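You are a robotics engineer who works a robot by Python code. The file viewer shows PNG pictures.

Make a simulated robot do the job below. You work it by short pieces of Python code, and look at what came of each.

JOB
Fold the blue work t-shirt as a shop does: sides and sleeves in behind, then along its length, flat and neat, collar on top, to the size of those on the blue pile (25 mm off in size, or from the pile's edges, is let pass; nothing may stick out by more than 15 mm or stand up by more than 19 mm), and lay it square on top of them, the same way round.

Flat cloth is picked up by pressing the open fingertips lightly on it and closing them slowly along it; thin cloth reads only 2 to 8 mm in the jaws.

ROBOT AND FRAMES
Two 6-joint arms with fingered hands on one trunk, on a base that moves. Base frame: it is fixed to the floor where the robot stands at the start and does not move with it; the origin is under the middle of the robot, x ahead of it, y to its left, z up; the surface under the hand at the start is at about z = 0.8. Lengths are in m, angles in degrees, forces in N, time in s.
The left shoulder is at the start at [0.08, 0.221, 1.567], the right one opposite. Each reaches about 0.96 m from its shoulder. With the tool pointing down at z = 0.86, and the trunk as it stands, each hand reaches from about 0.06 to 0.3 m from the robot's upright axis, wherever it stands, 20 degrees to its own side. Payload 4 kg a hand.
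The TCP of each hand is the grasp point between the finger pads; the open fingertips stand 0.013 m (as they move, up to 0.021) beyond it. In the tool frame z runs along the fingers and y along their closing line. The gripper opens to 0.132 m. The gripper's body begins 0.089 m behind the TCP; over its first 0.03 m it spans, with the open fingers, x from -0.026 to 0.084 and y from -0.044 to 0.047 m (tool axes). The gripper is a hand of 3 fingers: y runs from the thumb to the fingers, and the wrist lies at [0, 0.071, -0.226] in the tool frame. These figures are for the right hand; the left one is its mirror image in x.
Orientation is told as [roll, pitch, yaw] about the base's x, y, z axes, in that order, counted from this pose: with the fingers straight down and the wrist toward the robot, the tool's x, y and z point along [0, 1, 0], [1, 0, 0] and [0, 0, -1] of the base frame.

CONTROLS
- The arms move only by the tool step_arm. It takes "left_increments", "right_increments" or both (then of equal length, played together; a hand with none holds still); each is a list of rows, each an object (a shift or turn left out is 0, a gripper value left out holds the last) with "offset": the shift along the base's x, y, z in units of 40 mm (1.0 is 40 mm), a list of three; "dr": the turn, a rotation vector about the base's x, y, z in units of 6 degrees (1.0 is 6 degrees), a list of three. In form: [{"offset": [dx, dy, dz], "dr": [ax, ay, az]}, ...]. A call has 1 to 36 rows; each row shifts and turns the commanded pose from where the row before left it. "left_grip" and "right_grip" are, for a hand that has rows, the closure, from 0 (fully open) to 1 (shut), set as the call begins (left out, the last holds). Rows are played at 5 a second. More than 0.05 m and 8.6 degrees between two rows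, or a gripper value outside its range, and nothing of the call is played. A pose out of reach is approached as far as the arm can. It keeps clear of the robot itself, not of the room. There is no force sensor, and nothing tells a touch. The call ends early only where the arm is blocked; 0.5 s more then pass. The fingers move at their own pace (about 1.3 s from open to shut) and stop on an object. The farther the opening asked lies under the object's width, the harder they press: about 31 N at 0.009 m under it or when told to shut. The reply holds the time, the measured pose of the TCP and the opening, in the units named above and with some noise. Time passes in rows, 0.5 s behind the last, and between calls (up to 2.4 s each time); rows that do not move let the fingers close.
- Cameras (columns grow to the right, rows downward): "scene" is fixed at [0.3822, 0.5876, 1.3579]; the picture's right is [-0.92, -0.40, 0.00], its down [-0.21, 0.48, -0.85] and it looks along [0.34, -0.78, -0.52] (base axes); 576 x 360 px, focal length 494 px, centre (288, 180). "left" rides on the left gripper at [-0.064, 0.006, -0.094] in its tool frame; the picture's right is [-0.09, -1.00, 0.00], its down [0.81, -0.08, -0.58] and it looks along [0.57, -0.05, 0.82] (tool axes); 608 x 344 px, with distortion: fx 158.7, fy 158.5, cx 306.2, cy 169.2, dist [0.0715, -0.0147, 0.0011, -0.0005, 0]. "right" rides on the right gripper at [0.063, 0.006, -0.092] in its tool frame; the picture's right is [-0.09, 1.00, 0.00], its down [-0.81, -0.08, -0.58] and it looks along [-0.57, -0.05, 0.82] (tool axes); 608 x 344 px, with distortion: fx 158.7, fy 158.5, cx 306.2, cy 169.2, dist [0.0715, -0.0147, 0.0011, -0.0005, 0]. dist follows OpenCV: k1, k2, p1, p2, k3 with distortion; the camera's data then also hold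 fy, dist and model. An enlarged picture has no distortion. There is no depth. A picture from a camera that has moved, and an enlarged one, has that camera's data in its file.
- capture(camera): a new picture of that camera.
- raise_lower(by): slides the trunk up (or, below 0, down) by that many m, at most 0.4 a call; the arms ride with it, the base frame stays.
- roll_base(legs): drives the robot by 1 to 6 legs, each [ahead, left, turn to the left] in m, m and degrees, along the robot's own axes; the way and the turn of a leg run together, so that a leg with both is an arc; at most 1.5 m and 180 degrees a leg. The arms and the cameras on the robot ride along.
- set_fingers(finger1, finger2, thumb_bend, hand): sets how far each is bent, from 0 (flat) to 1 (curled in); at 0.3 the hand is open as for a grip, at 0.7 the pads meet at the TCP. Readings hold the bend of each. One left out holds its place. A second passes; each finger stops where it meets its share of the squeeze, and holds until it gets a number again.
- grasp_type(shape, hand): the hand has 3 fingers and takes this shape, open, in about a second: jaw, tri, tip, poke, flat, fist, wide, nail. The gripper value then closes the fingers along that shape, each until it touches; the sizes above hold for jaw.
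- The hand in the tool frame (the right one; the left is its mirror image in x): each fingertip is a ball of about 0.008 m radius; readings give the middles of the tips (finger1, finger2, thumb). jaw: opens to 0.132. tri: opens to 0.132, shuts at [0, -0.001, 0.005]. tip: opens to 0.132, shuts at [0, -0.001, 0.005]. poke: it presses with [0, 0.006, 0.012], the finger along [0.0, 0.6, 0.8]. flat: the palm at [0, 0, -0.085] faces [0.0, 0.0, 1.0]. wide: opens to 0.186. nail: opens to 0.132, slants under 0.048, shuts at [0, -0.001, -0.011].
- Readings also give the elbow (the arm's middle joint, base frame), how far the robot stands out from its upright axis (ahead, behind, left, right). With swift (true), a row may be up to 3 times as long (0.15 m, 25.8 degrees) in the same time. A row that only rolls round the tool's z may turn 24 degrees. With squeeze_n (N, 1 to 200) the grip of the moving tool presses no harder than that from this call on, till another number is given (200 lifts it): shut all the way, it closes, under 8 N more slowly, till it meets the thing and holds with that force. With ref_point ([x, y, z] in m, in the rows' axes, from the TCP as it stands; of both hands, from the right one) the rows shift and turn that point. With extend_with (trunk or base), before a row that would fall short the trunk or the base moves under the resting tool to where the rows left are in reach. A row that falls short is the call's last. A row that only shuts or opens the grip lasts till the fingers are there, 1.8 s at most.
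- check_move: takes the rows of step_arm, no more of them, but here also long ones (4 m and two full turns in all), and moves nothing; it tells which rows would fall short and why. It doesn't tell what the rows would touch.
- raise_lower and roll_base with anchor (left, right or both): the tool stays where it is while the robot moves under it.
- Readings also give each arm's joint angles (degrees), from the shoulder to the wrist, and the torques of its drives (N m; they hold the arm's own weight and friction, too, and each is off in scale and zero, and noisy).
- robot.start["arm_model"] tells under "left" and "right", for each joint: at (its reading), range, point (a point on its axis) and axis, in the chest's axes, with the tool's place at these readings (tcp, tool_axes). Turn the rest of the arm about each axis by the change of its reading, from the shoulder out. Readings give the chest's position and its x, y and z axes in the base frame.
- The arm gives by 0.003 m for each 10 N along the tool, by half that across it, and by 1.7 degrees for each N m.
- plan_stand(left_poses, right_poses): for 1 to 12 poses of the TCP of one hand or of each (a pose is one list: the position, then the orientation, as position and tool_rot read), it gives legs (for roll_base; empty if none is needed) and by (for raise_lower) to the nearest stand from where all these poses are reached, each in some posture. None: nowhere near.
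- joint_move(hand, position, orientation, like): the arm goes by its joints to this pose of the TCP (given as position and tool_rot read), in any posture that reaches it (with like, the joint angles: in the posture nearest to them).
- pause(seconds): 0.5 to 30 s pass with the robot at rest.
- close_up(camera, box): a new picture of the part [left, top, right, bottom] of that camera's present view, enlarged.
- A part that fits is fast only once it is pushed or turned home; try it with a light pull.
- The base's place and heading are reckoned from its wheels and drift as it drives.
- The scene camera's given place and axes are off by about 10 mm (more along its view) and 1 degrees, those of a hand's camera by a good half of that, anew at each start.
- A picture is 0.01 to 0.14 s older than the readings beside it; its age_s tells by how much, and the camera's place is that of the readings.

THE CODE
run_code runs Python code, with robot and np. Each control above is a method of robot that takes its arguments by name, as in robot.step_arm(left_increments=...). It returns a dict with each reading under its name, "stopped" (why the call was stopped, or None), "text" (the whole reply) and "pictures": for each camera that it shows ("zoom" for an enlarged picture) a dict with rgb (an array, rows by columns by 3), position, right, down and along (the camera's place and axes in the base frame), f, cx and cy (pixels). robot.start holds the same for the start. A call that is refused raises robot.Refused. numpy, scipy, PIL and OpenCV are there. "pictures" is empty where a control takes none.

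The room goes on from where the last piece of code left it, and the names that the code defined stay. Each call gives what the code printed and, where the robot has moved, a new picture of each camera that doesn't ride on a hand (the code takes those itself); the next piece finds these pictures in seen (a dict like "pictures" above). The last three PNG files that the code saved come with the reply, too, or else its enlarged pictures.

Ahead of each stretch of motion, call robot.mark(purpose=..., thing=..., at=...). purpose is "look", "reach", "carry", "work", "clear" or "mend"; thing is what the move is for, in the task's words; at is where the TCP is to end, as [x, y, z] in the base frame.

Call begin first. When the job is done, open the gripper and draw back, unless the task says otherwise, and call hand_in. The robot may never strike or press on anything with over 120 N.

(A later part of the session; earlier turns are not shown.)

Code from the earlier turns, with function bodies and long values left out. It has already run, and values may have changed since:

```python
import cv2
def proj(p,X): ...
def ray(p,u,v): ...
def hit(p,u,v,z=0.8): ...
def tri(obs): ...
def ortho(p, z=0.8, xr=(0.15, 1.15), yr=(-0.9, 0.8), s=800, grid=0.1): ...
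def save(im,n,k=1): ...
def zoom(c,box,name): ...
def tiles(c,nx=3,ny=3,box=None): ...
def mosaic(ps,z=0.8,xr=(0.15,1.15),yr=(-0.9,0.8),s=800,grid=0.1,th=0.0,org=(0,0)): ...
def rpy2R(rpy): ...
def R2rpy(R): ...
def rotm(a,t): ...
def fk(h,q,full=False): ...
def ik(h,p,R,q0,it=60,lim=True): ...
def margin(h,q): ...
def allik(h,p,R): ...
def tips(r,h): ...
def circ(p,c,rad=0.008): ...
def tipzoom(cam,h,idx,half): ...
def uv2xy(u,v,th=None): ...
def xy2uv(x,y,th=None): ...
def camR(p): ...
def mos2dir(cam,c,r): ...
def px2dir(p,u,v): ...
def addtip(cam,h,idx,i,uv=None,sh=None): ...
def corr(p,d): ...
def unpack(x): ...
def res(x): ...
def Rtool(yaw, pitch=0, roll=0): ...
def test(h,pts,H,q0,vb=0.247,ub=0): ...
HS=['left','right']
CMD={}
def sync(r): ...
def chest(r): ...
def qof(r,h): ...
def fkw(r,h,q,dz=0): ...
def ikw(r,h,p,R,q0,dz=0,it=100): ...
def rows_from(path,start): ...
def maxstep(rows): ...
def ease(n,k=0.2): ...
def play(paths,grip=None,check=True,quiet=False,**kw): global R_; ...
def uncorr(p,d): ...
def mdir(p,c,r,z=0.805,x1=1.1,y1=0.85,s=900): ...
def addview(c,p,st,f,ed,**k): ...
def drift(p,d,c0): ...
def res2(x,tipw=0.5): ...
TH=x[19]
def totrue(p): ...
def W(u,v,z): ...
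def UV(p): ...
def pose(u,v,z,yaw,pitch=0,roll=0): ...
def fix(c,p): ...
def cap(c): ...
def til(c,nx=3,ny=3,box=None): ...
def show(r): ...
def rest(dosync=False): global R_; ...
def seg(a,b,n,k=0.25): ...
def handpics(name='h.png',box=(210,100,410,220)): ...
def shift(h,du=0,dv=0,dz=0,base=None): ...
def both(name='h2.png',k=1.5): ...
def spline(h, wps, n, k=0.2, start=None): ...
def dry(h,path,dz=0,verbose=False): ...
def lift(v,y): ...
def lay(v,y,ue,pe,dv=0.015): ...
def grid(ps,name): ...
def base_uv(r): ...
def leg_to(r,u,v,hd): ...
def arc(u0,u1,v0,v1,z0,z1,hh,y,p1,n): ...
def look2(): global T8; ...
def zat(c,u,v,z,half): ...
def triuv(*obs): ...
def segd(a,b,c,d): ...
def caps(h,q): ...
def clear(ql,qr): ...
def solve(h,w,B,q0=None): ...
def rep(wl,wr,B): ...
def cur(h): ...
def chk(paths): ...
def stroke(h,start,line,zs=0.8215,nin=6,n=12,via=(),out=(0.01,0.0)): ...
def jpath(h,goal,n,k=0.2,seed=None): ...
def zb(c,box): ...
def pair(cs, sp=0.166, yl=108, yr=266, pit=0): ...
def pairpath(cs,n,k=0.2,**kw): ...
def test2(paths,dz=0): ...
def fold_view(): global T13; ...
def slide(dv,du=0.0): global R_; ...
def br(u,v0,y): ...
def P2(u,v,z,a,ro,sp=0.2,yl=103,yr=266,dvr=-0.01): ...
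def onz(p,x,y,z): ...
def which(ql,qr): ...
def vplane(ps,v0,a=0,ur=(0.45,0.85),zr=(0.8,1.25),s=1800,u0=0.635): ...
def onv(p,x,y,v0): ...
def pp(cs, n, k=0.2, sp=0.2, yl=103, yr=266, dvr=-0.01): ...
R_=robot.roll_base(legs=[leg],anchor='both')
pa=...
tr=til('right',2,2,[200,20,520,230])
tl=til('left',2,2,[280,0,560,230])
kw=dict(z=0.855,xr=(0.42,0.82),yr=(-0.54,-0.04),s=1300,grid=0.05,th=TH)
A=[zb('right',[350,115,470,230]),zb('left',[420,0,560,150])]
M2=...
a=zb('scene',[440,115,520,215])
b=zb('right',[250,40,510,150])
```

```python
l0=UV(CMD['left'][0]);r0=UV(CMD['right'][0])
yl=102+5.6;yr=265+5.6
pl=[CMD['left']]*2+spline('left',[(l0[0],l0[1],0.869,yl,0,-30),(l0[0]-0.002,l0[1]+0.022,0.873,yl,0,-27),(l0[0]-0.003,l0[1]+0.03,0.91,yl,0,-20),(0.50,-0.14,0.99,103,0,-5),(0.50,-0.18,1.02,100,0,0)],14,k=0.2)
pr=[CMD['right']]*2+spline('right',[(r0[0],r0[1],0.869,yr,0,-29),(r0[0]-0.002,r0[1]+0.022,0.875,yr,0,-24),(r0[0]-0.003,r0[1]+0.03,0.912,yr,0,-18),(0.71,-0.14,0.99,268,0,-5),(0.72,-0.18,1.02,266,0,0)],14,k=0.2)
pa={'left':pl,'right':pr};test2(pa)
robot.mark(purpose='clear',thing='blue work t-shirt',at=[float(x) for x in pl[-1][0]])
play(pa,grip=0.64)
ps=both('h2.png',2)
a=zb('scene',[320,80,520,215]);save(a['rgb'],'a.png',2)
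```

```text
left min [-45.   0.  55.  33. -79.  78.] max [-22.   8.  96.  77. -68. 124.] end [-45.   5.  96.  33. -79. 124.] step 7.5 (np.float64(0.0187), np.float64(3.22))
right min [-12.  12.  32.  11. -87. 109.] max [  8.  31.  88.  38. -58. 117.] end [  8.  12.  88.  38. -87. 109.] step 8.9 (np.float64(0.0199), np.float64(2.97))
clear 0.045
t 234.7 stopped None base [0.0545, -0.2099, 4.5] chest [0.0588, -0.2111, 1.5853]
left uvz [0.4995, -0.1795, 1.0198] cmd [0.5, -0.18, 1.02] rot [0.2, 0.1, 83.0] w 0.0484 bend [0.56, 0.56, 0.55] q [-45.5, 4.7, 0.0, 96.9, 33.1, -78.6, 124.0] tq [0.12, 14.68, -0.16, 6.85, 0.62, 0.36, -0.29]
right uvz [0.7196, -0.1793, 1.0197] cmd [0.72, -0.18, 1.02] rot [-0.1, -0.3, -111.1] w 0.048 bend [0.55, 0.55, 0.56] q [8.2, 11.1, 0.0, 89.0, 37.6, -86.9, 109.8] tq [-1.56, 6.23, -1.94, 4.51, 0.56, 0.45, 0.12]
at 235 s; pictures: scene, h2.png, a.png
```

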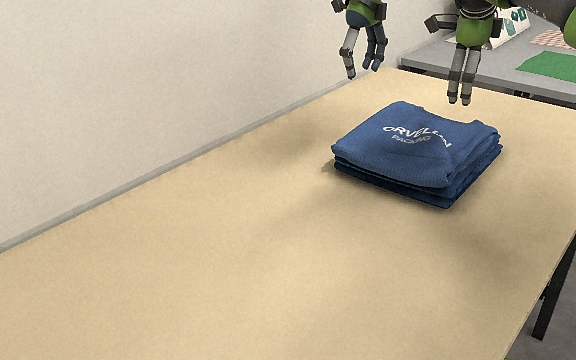

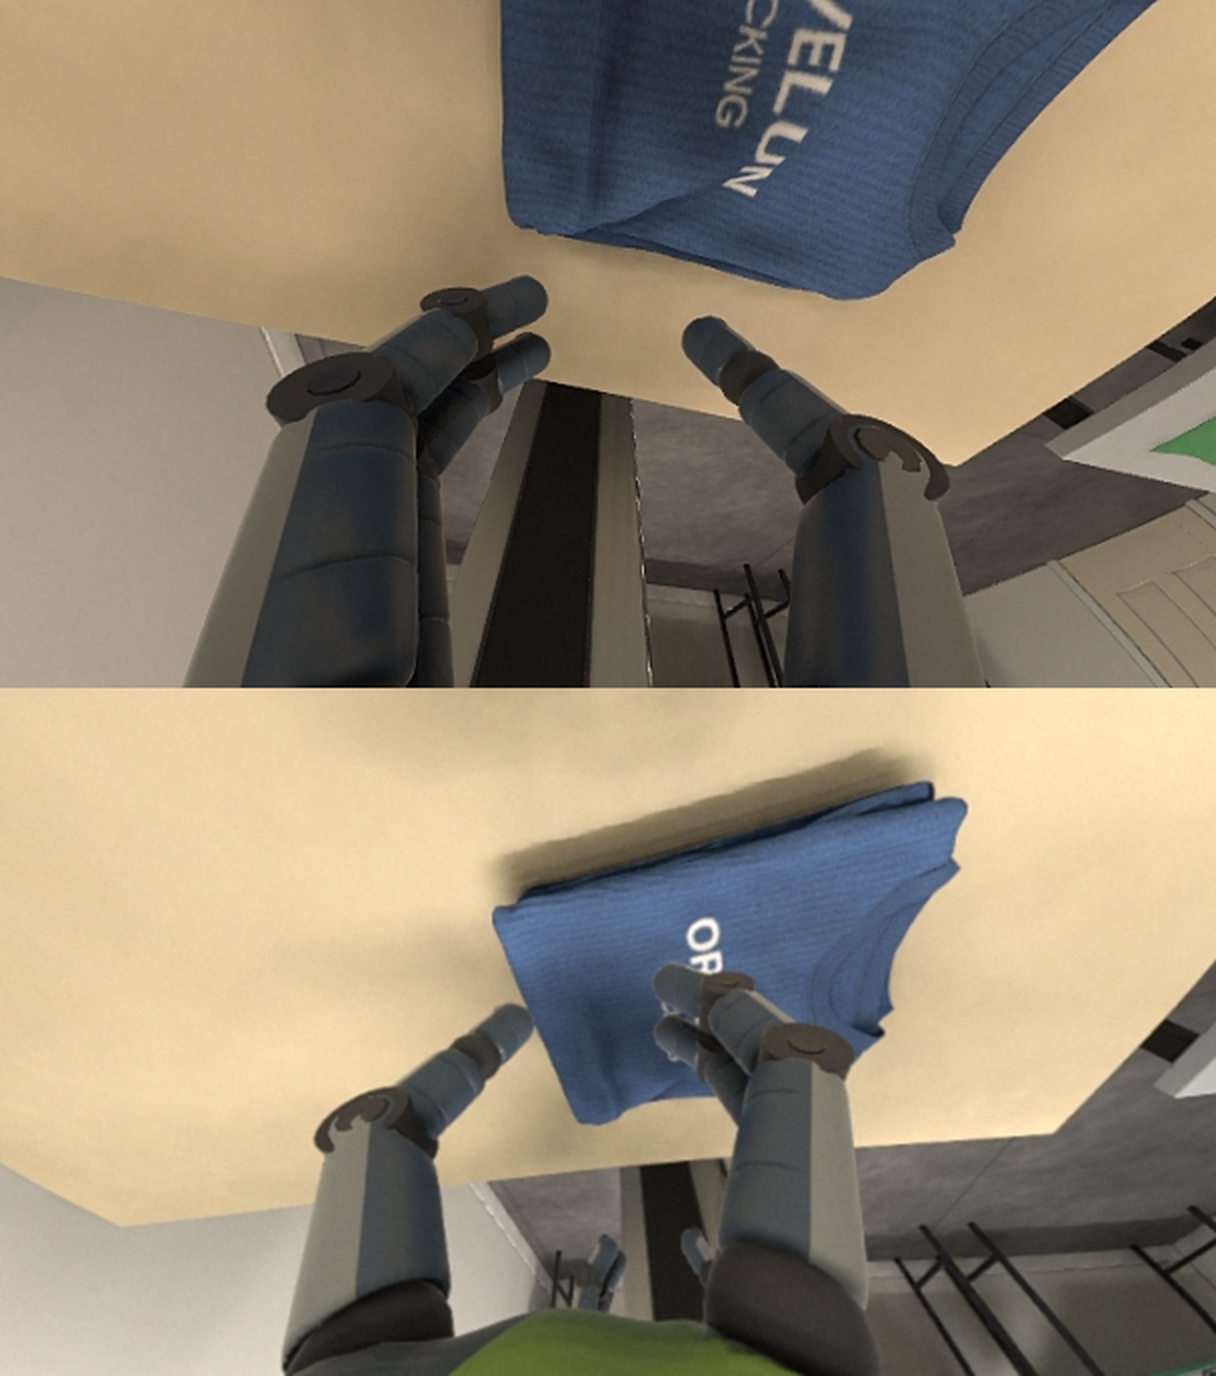

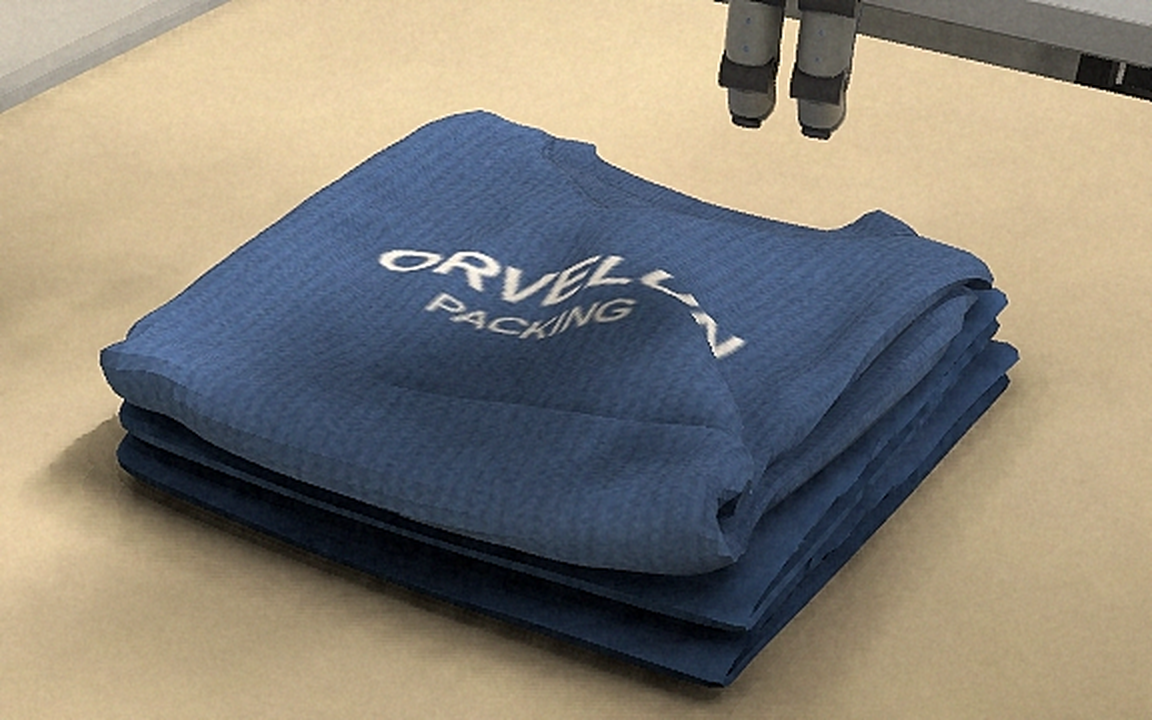

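```python
from scipy.ndimage import gaussian_filter,uniform_filter
def views():
    return {'right':til('right',3,3,[235,40,495,225]),'left':til('left',3,2,[240,0,590,160]),'scene':til('scene',3,3,[325,90,510,215])}
V=views()
kw=dict(z=0.862,xr=(0.43,0.80),yr=(-0.51,-0.05),s=1500,grid=0.05,th=TH)
ims=[np.clip(mosaic(V[c],**kw)*1.4,0,255).astype(np.uint8) for c in ('right','left','scene')]
save(np.vstack([np.hstack(ims[:2]),np.hstack([ims[2],ims[2]*0])]),'m.png')
```

```text
at 235 s; pictures: m.png
```

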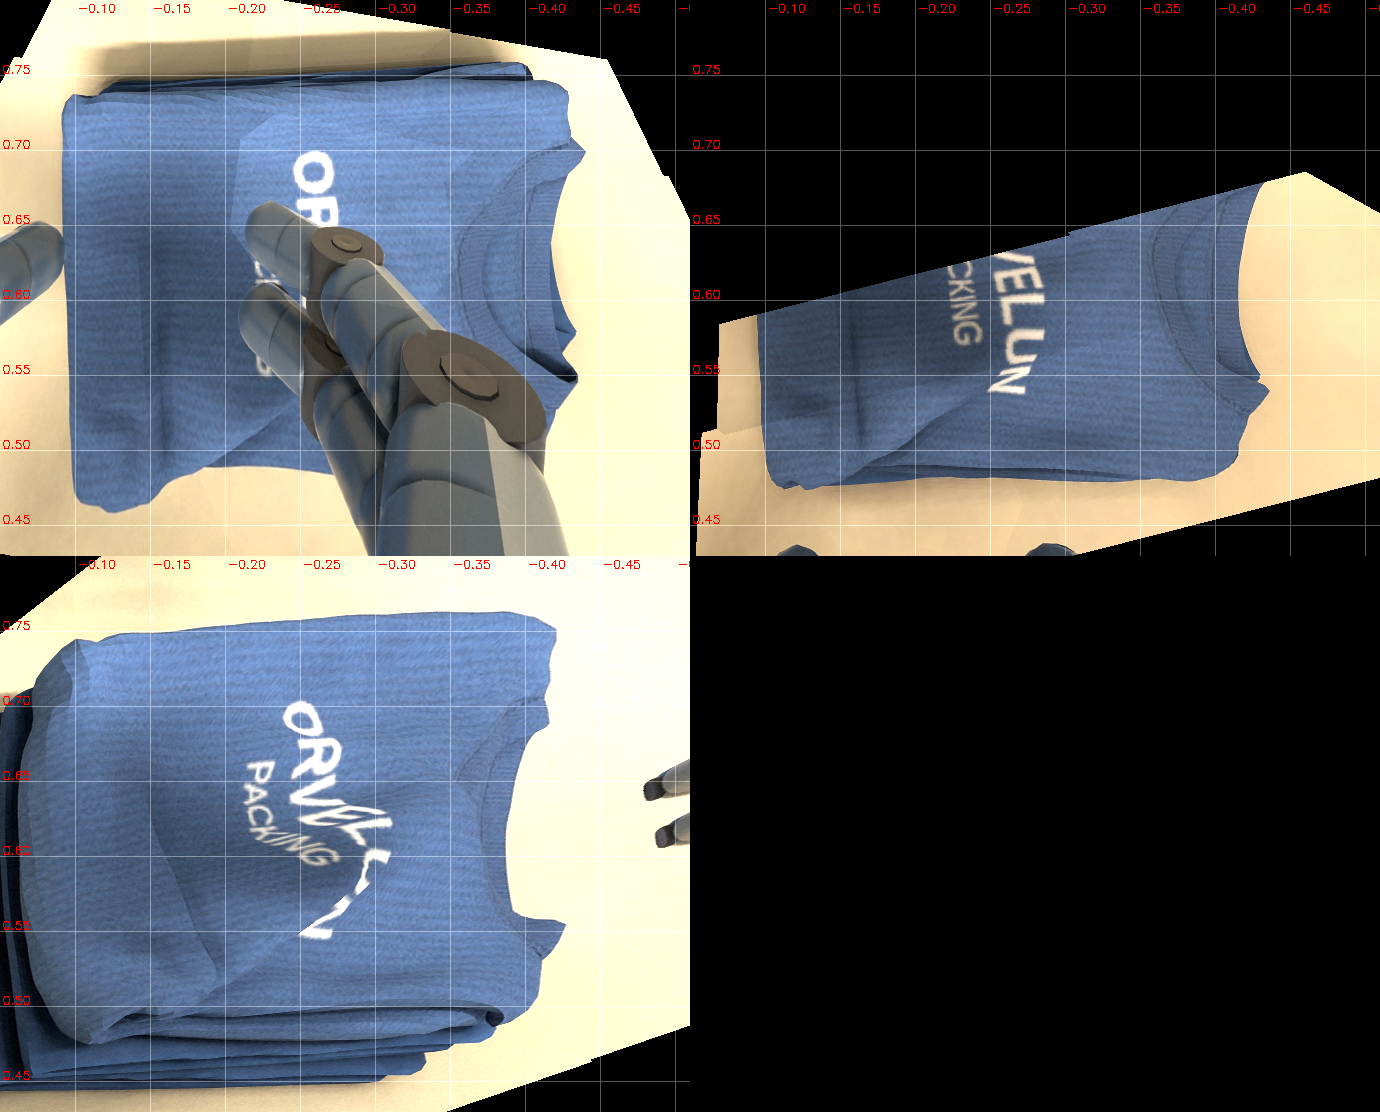

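```python
XR=(0.45,0.78);YR=(-0.47,-0.07);S=1000
def ortho_g(ps,z,du=0,dv=0):
    im=mosaic(ps,z=z,xr=(XR[0]+du,XR[1]+du),yr=(YR[0]+dv,YR[1]+dv),s=S,grid=0,th=TH)[:330,:400].astype(np.float32)
    blue=(im[...,2]>im[...,0]*1.15+2)|(im.min(-1)>110)&(im[...,2]>im[...,0]*0.85)
    g=np.log(im.mean(-1)+8);g=gaussian_filter(g,0.8)-gaussian_filter(g,3.5)
    g=g/np.sqrt(gaussian_filter(g*g,4)+1e-5)
    return g*blue,blue
ZS=np.arange(0.835,0.905,0.001)
def stack(ps): return [ortho_g(ps,z) for z in ZS]
ST={c:stack(V[c]) for c in V}
def ncc(a,b,sig=6):
    return gaussian_filter(a*b,sig)/np.sqrt(gaussian_filter(a*a,sig)*gaussian_filter(b*b,sig)+1e-3)
def sweep(c1,c2,sh=(0,0)):
    return np.array([ncc(a[0],np.roll(b[0],sh,(0,1))) for a,b in zip(ST[c1],ST[c2])])
for c1,c2 in (('scene','right'),('scene','left'),('right','left')):
    print(c1,c2)
    for i in range(-4,5,1):
        sh=(i,0) if c1=='scene' else (0,i)
        C=sweep(c1,c2,sh);m=C.max(0);print(sh,round(float((m>0.5).mean()),3),end=' | ')
    print()
```

```text
scene right
(-4, 0) 0.141 | (-3, 0) 0.136 | (-2, 0) 0.136 | (-1, 0) 0.139 | (0, 0) 0.136 | (1, 0) 0.14 | (2, 0) 0.132 | (3, 0) 0.131 | (4, 0) 0.132 | 
scene left
(-4, 0) 0.104 | (-3, 0) 0.095 | (-2, 0) 0.094 | (-1, 0) 0.093 | (0, 0) 0.088 | (1, 0) 0.085 | (2, 0) 0.083 | (3, 0) 0.082 | (4, 0) 0.081 | 
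right left
(0, -4) 0.1 | (0, -3) 0.125 | (0, -2) 0.145 | (0, -1) 0.131 | (0, 0) 0.108 | (0, 1) 0.095 | (0, 2) 0.085 | (0, 3) 0.079 | (0, 4) 0.074 |
at 235 s; pictures: none, as the robot has not moved
```

```python
from scipy.ndimage import gaussian_filter1d
def sgm(C,P1=0.03,P2=0.6):
    cost=1-C;tot=np.zeros_like(cost);n=cost.shape[0]
    for ax in (1,2):
        for rev in (False,True):
            c=np.moveaxis(cost,ax,0);c=c[::-1] if rev else c
            L=np.zeros_like(c);L[0]=c[0]
            for i in range(1,len(c)):
                p=L[i-1];mn=p.min(0)
                q=np.minimum(p,mn+P2*10)
                for k,pen in ((1,P1*10),(2,P1*25)):
                    q[k:]=np.minimum(q[k:],p[:-k]+pen);q[:-k]=np.minimum(q[:-k],p[k:]+pen)
                L[i]=c[i]+q-mn
            tot+=np.moveaxis(L[::-1] if rev else L,0,ax)
    return tot
def hshow(Hm,base,name,conf=None,lo=0.84,hi=0.895):
    col=cv2.applyColorMap(np.clip((Hm-lo)/(hi-lo)*255,0,255).astype(np.uint8),cv2.COLORMAP_TURBO)[...,::-1].copy()
    if conf is not None: col[conf<0.25]=col[conf<0.25]//3
    col=cv2.resize(col,None,fx=2.5,fy=2.5,interpolation=cv2.INTER_NEAREST)
    for i in range(10,330,20):
        for j in range(10,400,20):
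            if conf is None or conf[i,j]>0.25: cv2.putText(col,f'{(Hm[i,j]-0.8)*1000:.0f}',(int(j*2.5)-9,int(i*2.5)+4),0,0.42,(0,0,0),1)
    for i in range(30,330,50): cv2.putText(col,f'{XR[1]-i/S:.2f}',(0,int(i*2.5)),0,0.45,(255,255,255),1)
    for j in range(30,400,50): cv2.putText(col,f'{YR[1]-j/S:.2f}',(int(j*2.5)-20,12),0,0.45,(255,255,255),1)
    save(col,name)
C1=sweep('right','left',(0,-2));C2=sweep('scene','right',(-2,0));C3=sweep('scene','left',(-3,0))
for C,n in ((C1,'h1.png'),(C2+C3+C1,'h3.png')):
    T=sgm(C);k=T.argmin(0);Hm=ZS[k];conf=np.take_along_axis(C,k[None],0)[0];hshow(Hm,None,n,conf)
```

```text
at 235 s; pictures: h1.png, h3.png
```

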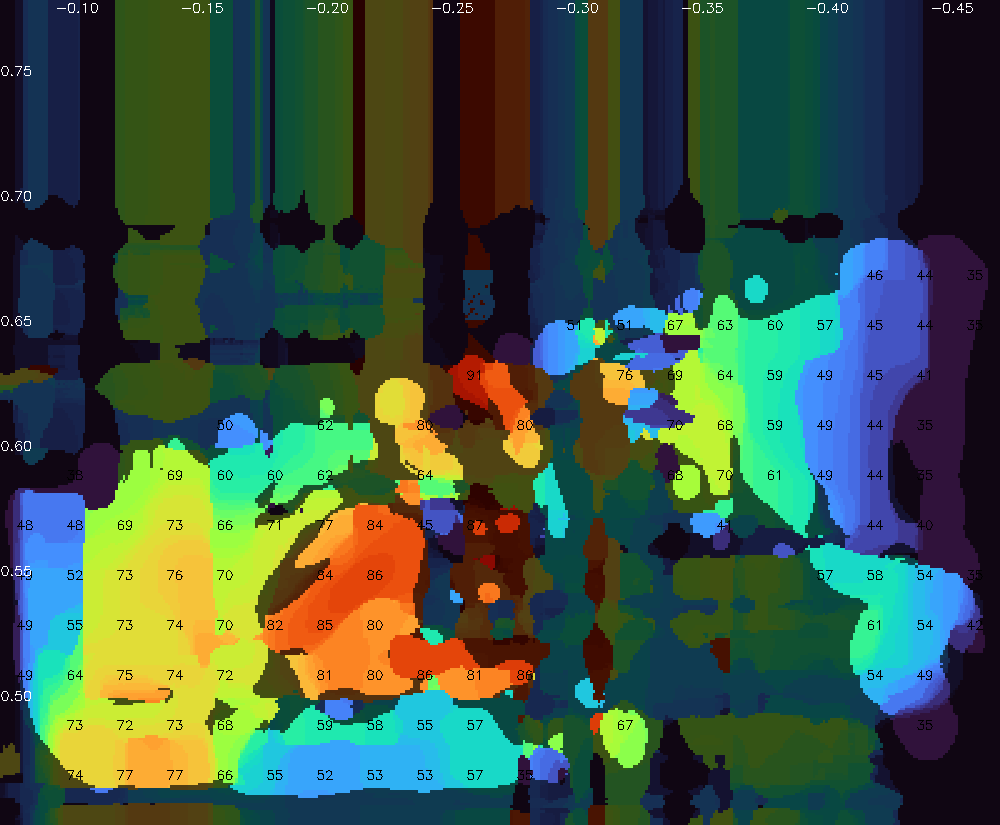

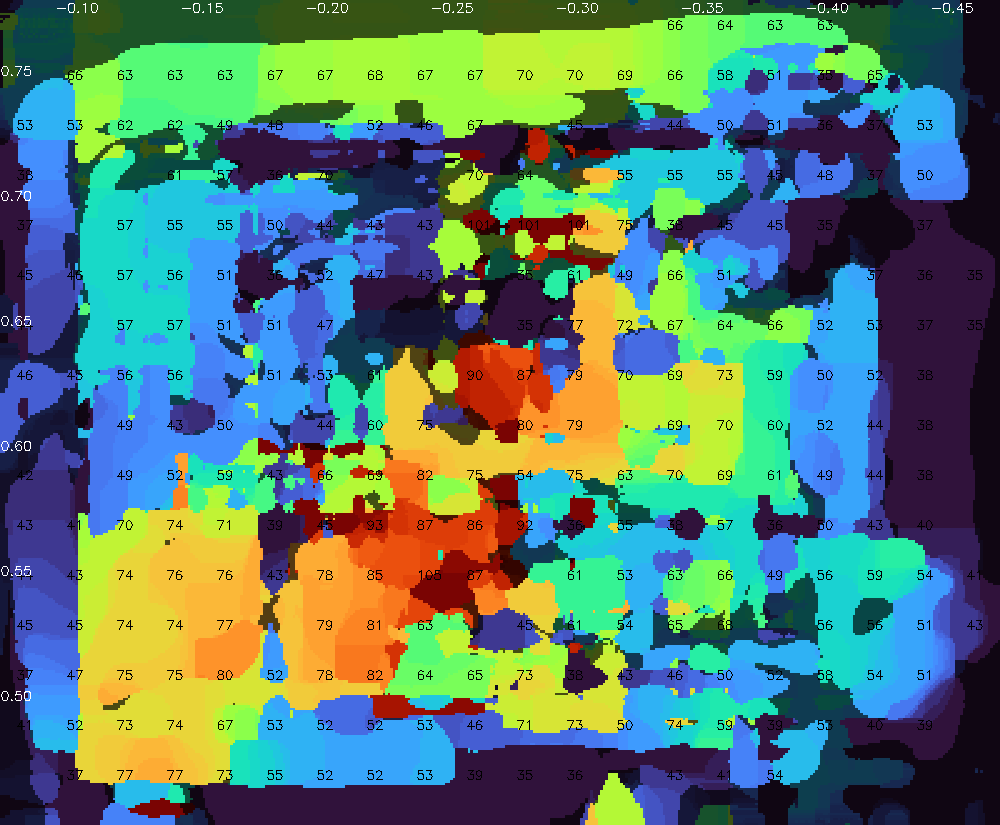

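```python
import os,time,glob
fs=sorted(glob.glob('*.png'),key=os.path.getmtime)
print([(f,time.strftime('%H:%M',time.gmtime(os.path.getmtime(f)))) for f in fs]); print(os.getcwd())
def kind(v):
    if isinstance(v,dict) and 'rgb' in v: return 'pic'
    if isinstance(v,np.ndarray) and v.ndim==3 and v.dtype==np.uint8: return 'im%s'%(v.shape,)
    if isinstance(v,(list,tuple)) and len(v) and isinstance(v[0],dict) and 'rgb' in v[0]: return 'pics%d'%len(v)
    if isinstance(v,dict) and len(v) and all(isinstance(x,(dict,list)) for x in v.values()): return 'dict'+str(list(v)[:5])
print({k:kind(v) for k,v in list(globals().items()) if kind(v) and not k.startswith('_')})
```

```text
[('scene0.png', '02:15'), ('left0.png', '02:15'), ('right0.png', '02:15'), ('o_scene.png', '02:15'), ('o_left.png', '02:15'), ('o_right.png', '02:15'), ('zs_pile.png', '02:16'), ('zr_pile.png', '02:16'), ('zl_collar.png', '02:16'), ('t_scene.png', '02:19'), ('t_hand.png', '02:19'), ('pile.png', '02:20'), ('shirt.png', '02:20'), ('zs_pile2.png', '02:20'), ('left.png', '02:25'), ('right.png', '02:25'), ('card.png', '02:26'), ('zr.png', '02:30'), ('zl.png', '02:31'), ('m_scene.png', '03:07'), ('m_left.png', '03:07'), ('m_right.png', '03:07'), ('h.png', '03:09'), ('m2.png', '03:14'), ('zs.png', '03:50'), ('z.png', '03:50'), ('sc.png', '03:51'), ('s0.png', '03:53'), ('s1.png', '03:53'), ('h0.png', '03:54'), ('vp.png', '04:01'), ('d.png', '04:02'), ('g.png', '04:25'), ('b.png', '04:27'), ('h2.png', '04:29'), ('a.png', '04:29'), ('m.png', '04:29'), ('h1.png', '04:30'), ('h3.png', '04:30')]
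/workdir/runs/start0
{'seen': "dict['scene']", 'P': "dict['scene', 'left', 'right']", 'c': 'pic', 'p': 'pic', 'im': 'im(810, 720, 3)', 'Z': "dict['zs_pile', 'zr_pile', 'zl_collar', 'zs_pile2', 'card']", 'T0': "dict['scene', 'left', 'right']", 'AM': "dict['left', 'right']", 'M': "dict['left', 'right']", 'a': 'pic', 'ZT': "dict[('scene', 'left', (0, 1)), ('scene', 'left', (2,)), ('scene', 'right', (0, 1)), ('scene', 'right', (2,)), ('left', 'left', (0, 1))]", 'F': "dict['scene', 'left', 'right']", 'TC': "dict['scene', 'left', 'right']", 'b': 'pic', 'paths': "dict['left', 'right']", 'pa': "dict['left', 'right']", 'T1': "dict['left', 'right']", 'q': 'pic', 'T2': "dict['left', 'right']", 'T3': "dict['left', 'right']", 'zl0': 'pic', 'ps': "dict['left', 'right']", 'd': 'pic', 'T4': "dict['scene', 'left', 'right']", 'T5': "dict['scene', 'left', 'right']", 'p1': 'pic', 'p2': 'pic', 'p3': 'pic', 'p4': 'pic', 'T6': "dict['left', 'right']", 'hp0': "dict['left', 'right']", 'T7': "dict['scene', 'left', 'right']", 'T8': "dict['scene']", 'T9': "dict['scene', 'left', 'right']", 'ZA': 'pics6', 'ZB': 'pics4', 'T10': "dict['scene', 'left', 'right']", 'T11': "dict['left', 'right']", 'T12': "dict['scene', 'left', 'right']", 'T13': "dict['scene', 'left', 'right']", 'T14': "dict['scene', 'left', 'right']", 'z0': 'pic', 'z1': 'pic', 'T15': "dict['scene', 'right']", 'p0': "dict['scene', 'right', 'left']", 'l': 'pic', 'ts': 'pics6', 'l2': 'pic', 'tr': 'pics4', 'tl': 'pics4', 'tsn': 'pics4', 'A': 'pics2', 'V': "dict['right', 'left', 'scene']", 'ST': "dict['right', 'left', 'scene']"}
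at 235 s; pictures: none, as the robot has not moved
```

```python
out=[]
for n in ('T7','T9','T10','T12','T13','T14'):
    T=globals()[n];ps_=T['scene'] if isinstance(T['scene'],list) else [T['scene']]
    im=mosaic(ps_,z=0.812,xr=(0.28,0.95),yr=(-0.15,0.8),s=700,grid=0.1,th=TH)
    im=np.clip(im*1.3,0,255).astype(np.uint8);cv2.putText(im,n,(300,40),0,1,(255,0,0),2);out.append(im)
save(np.vstack([np.hstack(out[i:i+2]) for i in (0,2,4)]),'m.png')
out=[]
for n in ('T10','T12','T13','T14'):
    T=globals()[n]
    for c in ('left','right'):
        ps_=T[c] if isinstance(T[c],list) else [T[c]]
        im=mosaic(ps_,z=0.812,xr=(0.28,0.95),yr=(-0.15,0.8),s=600,grid=0.1,th=TH)
        im=np.clip(im*1.3,0,255).astype(np.uint8);cv2.putText(im,n+c,(300,40),0,1,(255,0,0),2);out.append(im)
save(np.vstack([np.hstack(out[i:i+2]) for i in (0,2,4,6)]),'m2.png')
```

```text
at 235 s; pictures: m.png, m2.png
```

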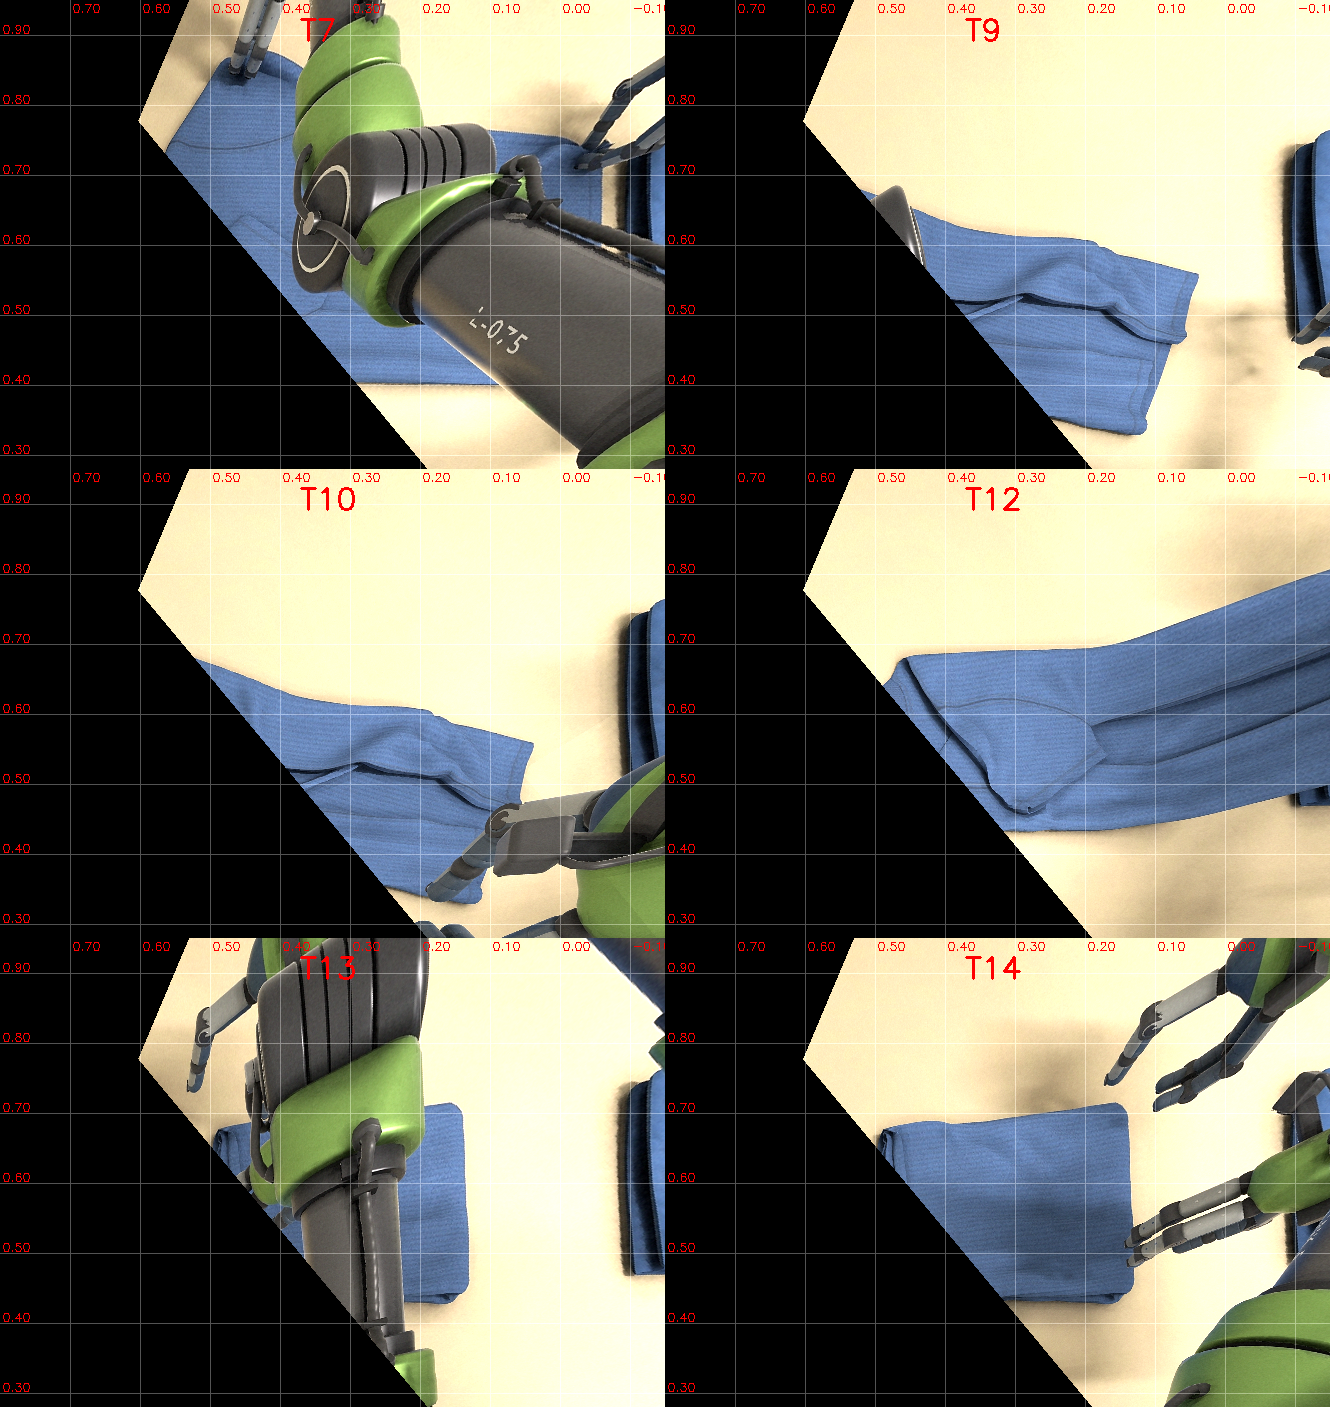

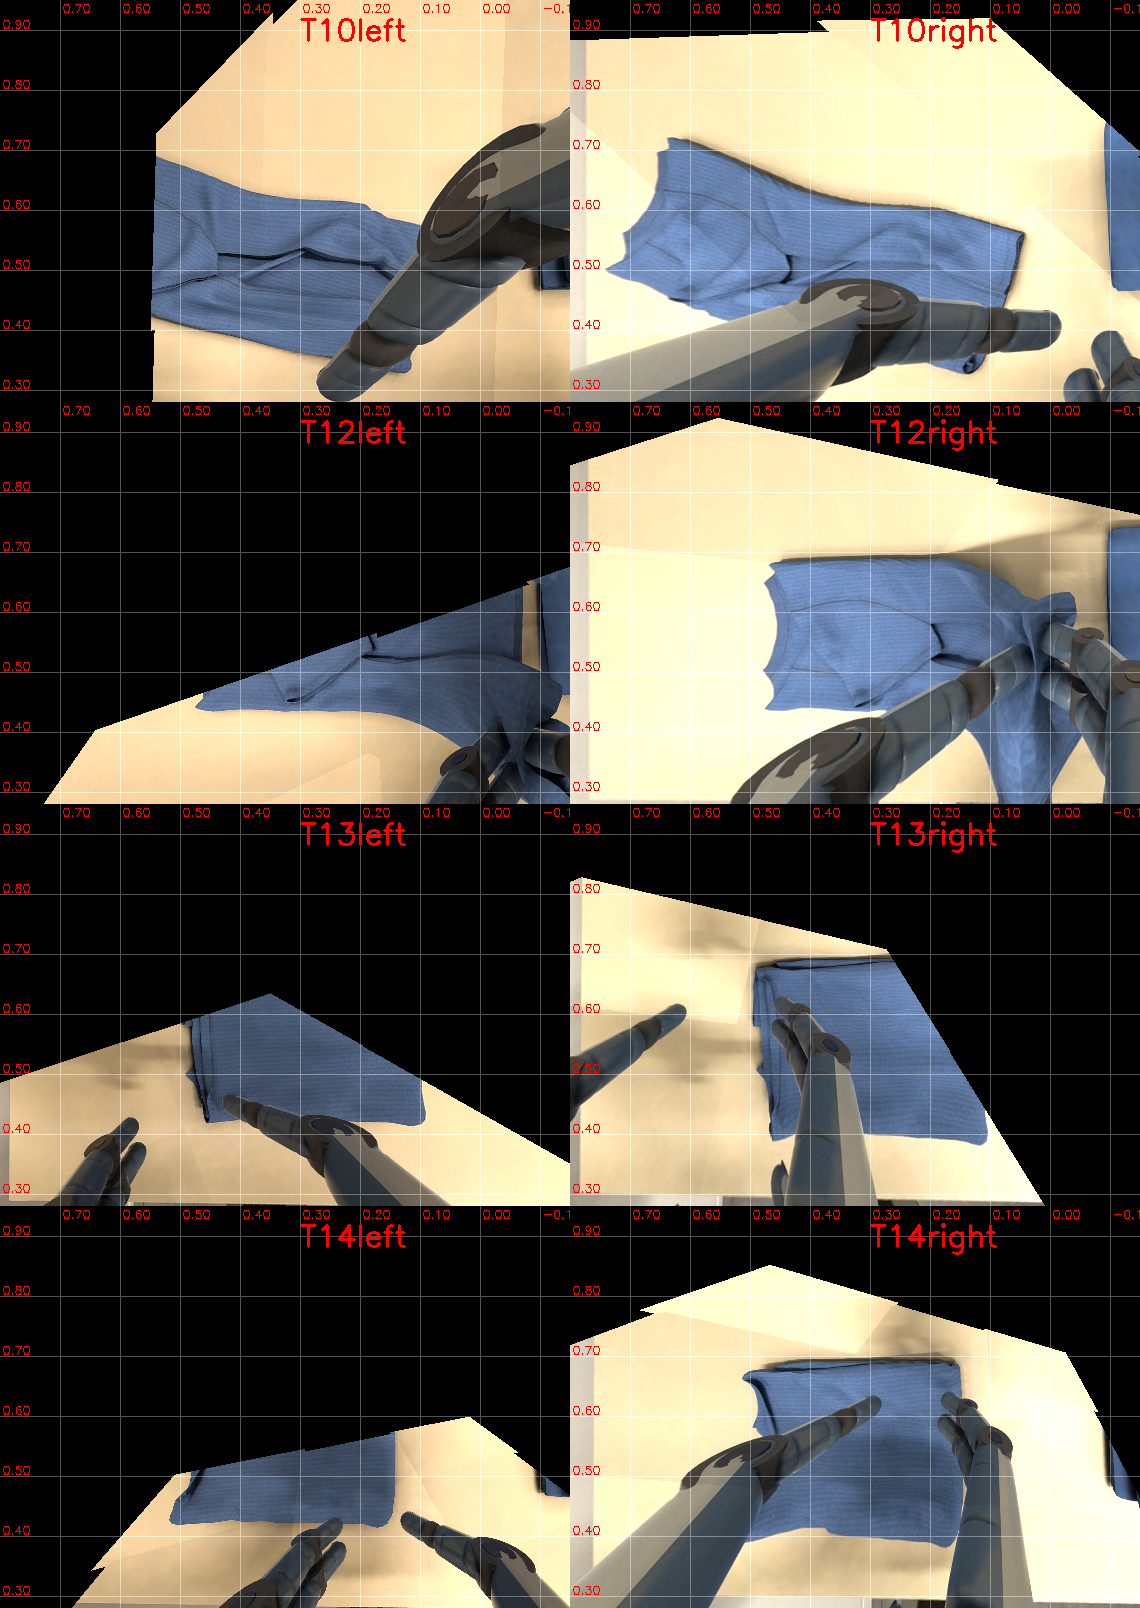

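```python
for yr in (266,250,235):
  for yl in (94,):
    for zz in (0.93,0.855):
        rep((0.505,-0.124,zz,yl,0,0),(0.565,-0.249,zz,yr,0,0),(0.115,-0.178,21.5,1.585))
pl=spline('left',[(0.50,-0.18,1.02,100,0,0),(0.502,-0.135,0.985,97,0,0),(0.505,-0.124,0.93,94,0,0)],10,k=0.25)
pr=spline('right',[(0.72,-0.18,1.02,266,0,0),(0.64,-0.24,0.985,250,0,0),(0.565,-0.249,0.93,235,0,0)],10,k=0.25)
pa={'left':pl,'right':pr};test2(pa);chk(pa)
```

```text
(0.115, -0.178, 21.5, 1.585) L [-37.   5.  82.  39. -75. 103.] 0.0 R [ 15. -13. 100.  40. -81.  97.] 0.0 clr 0.039 elb [0.13 0.18] [ 0.03 -0.21]
(0.115, -0.178, 21.5, 1.585) L [-37.   8.  65.  42. -64.  94.] 0.0 R [ 15. -10.  85.  42. -72.  88.] 0.0 clr 0.039 elb [0.15 0.17] [ 0.05 -0.21]
(0.115, -0.178, 21.5, 1.585) L [-37.   5.  82.  39. -75. 103.] 0.0 R [ 13. -16. 103.  37. -70. 110.] 0.0 clr 0.039 elb [0.13 0.18] [ 0.01 -0.21]
(0.115, -0.178, 21.5, 1.585) L [-37.   8.  65.  42. -64.  94.] 0.0 R [ 13. -13.  87.  41. -60. 102.] 0.0 clr 0.039 elb [0.15 0.17] [ 0.03 -0.21]
(0.115, -0.178, 21.5, 1.585) L [-37.   5.  82.  39. -75. 103.] 0.0 R [ 11. -18. 104.  31. -60. 126.] 0.0 clr 0.039 elb [0.13 0.18] [-0.   -0.21]
(0.115, -0.178, 21.5, 1.585) L [-37.   8.  65.  42. -64.  94.] 0.0 R [ 11. -15.  89.  36. -49. 118.] 0.0 clr 0.039 elb [0.15 0.17] [ 0.02 -0.21]
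left min [-45.   3.  82.  33. -80. 103.] max [-37.   5.  96.  39. -75. 123.] end [-37.   5.  82.  39. -75. 103.] step 3.1 (np.float64(0.0164), np.float64(0.8))
right min [  9. -18.  89.  31. -86. 110.] max [ 14.  11. 104.  38. -59. 126.] end [ 11. -18. 104.  31. -59. 126.] step 5.5 (np.float64(0.0282), np.float64(4.21))
clear 0.039
every row is in reach
at 235 s; pictures: scene
```

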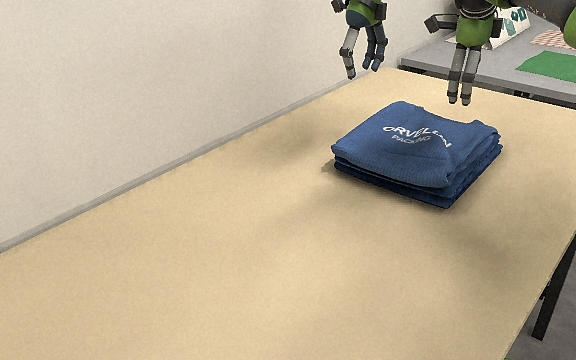

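```python
pr=spline('right',[(0.72,-0.18,1.02,266,0,0),(0.64,-0.24,0.985,246,0,0),(0.566,-0.248,0.93,226,0,0)],10,k=0.25)
pa={'left':pl,'right':pr};test2(pa)
robot.mark(purpose='reach',thing='blue work t-shirt',at=[float(x) for x in W(0.566,-0.248,0.93)])
play(pa,grip=1.0,squeeze_n=25)
ps=both('h2.png',2)
a=zb('scene',[320,80,520,215]);save(a['rgb'],'a.png',2)
for h in HS: print(np.round([UV(t) for t in tips(R_,h)],4))
```

```text
left min [-45.   3.  82.  33. -80. 103.] max [-37.   5.  96.  39. -75. 123.] end [-37.   5.  82.  39. -75. 103.] step 3.1 (np.float64(0.0164), np.float64(0.8))
right min [  9. -19.  89.  26. -86. 110.] max [ 13.  11. 105.  38. -54. 137.] end [  9. -19. 105.  26. -54. 137.] step 6.4 (np.float64(0.0286), np.float64(5.6))
clear 0.038
t 237.2 stopped None base [0.0545, -0.2099, 4.5] chest [0.0576, -0.2108, 1.5853]
left uvz [0.5048, -0.1226, 0.9305] cmd [0.505, -0.124, 0.93] rot [-0.1, -0.1, 77.1] w 0.0 bend [0.71, 0.71, 0.7] q [-37.4, 4.0, 0.0, 82.8, 38.6, -74.7, 103.3] tq [-0.17, 14.44, -0.18, 6.07, 0.56, 0.23, -0.22]
right uvz [0.566, -0.247, 0.93] cmd [0.566, -0.248, 0.93] rot [0.3, -0.2, -151.0] w 0.0 bend [0.71, 0.71, 0.7] q [8.5, -19.4, 0.0, 105.3, 25.4, -53.5, 137.7] tq [-1.11, -0.6, -1.8, 4.84, 0.37, 0.63, 0.09]
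[[ 0.517 -0.118  0.926]
 [ 0.492 -0.117  0.925]
 [ 0.505 -0.128  0.926]]
[[ 0.571 -0.258  0.925]
 [ 0.553 -0.243  0.926]
 [ 0.569 -0.245  0.927]]
at 237 s; pictures: scene, h2.png, a.png
```

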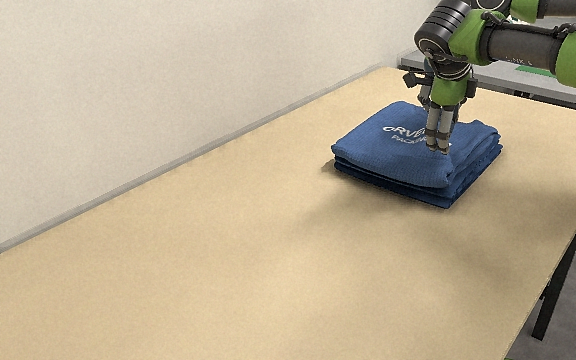

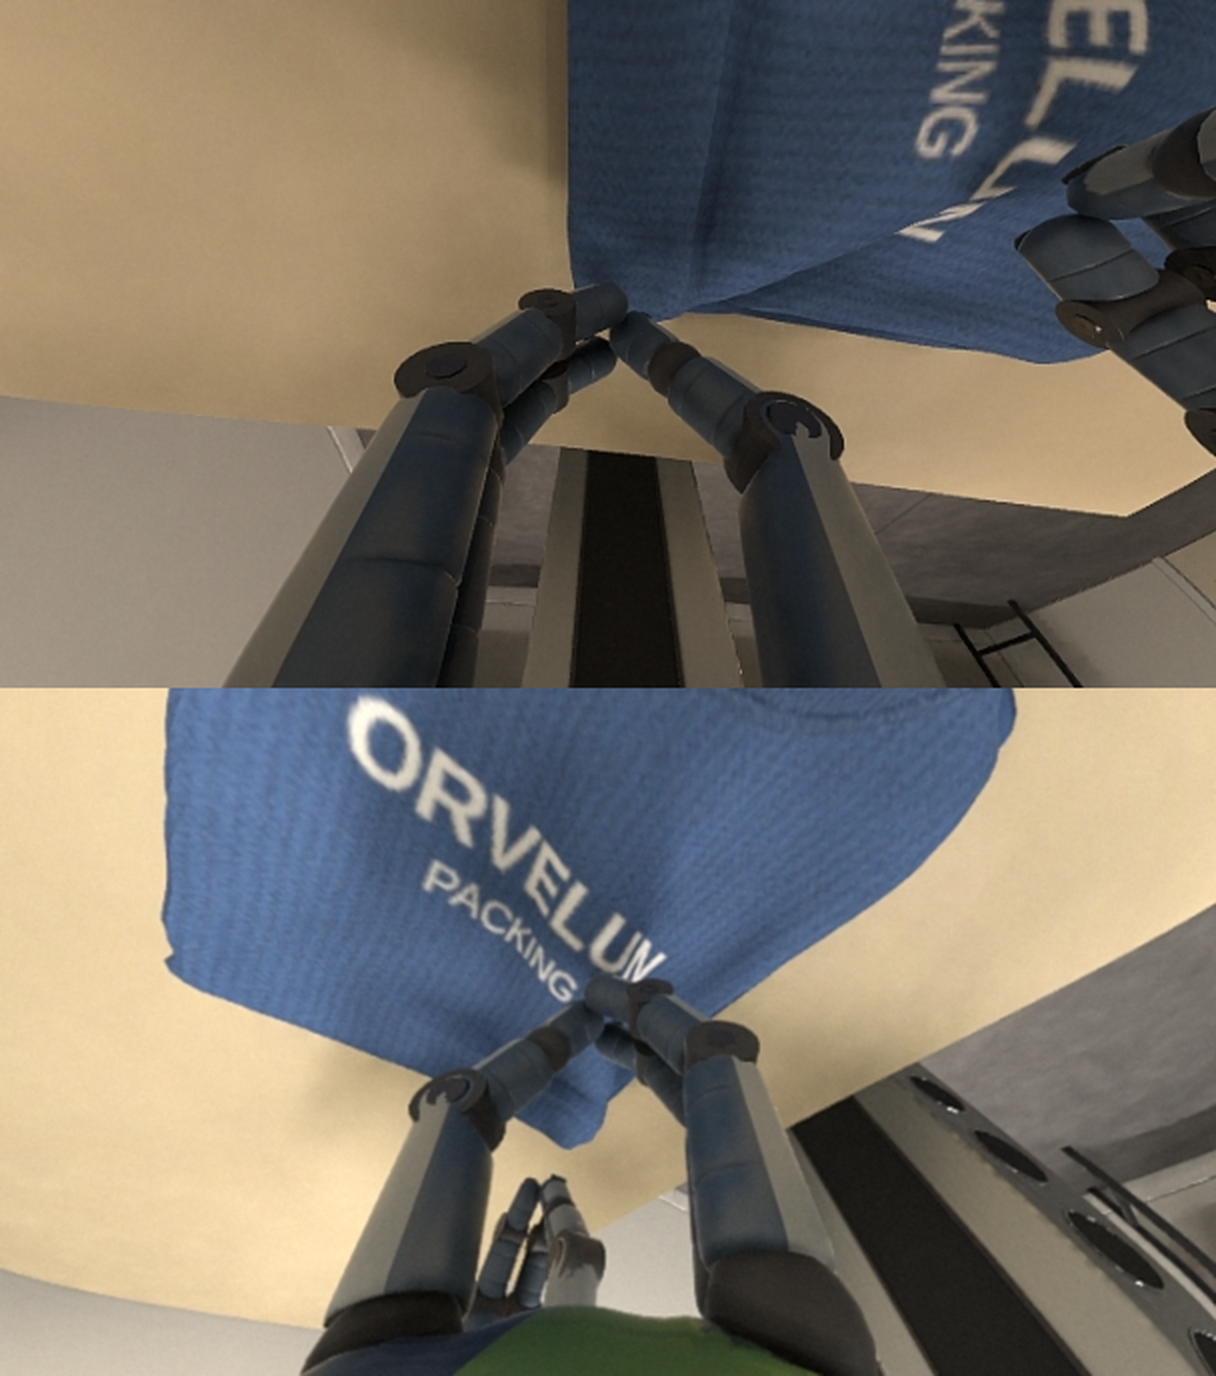

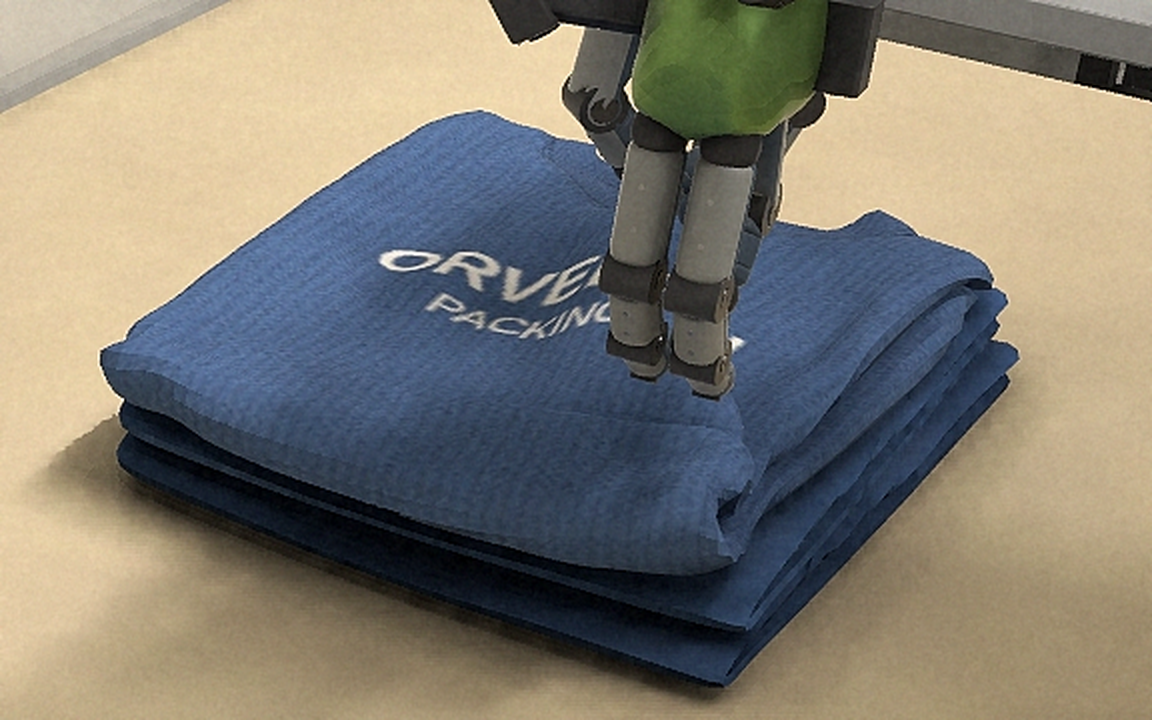

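```python
V['right2']=til('right',3,3,[70,0,520,240]);V['left2']=til('left',3,2,[270,0,608,190])
for c in ('right2','left2'): ST[c]=stack(V[c])
def bestsh(c1,c2):
    best=None
    for i in range(-3,4):
        for j in range(-3,4):
            if (i+j)%2: continue
            C=np.array([ncc(a[0][::2,::2],np.roll(b[0],(i,j),(0,1))[::2,::2],3) for a,b in list(zip(ST[c1],ST[c2]))[10:60]]);s=float((C.max(0)>0.6).mean())
            s-=0.001*(abs(i)+abs(j))
            if best is None or s>best[0]: best=(s,(i,j))
    return best
Cs=[]
for c1,c2 in (('left','left2'),('right','right2'),('left','right2')):
    s,sh=bestsh(c1,c2);print(c1,c2,s,sh);Cs.append(sweep(c1,c2,sh))
C=sum(np.clip(c,0,1)**2 for c in Cs+[C1])
T=sgm(C);k=T.argmin(0);Hm=ZS[k];conf=np.take_along_axis(C,k[None],0)[0];hshow(Hm,None,'h1.png',conf);H0=Hm.copy()
```

```text
left left2 0.18536363636363637 (0, 0)
right right2 0.12048484848484849 (-1, -1)
left right2 0.1307878787878788 (0, 2)
at 237 s; pictures: h1.png
```

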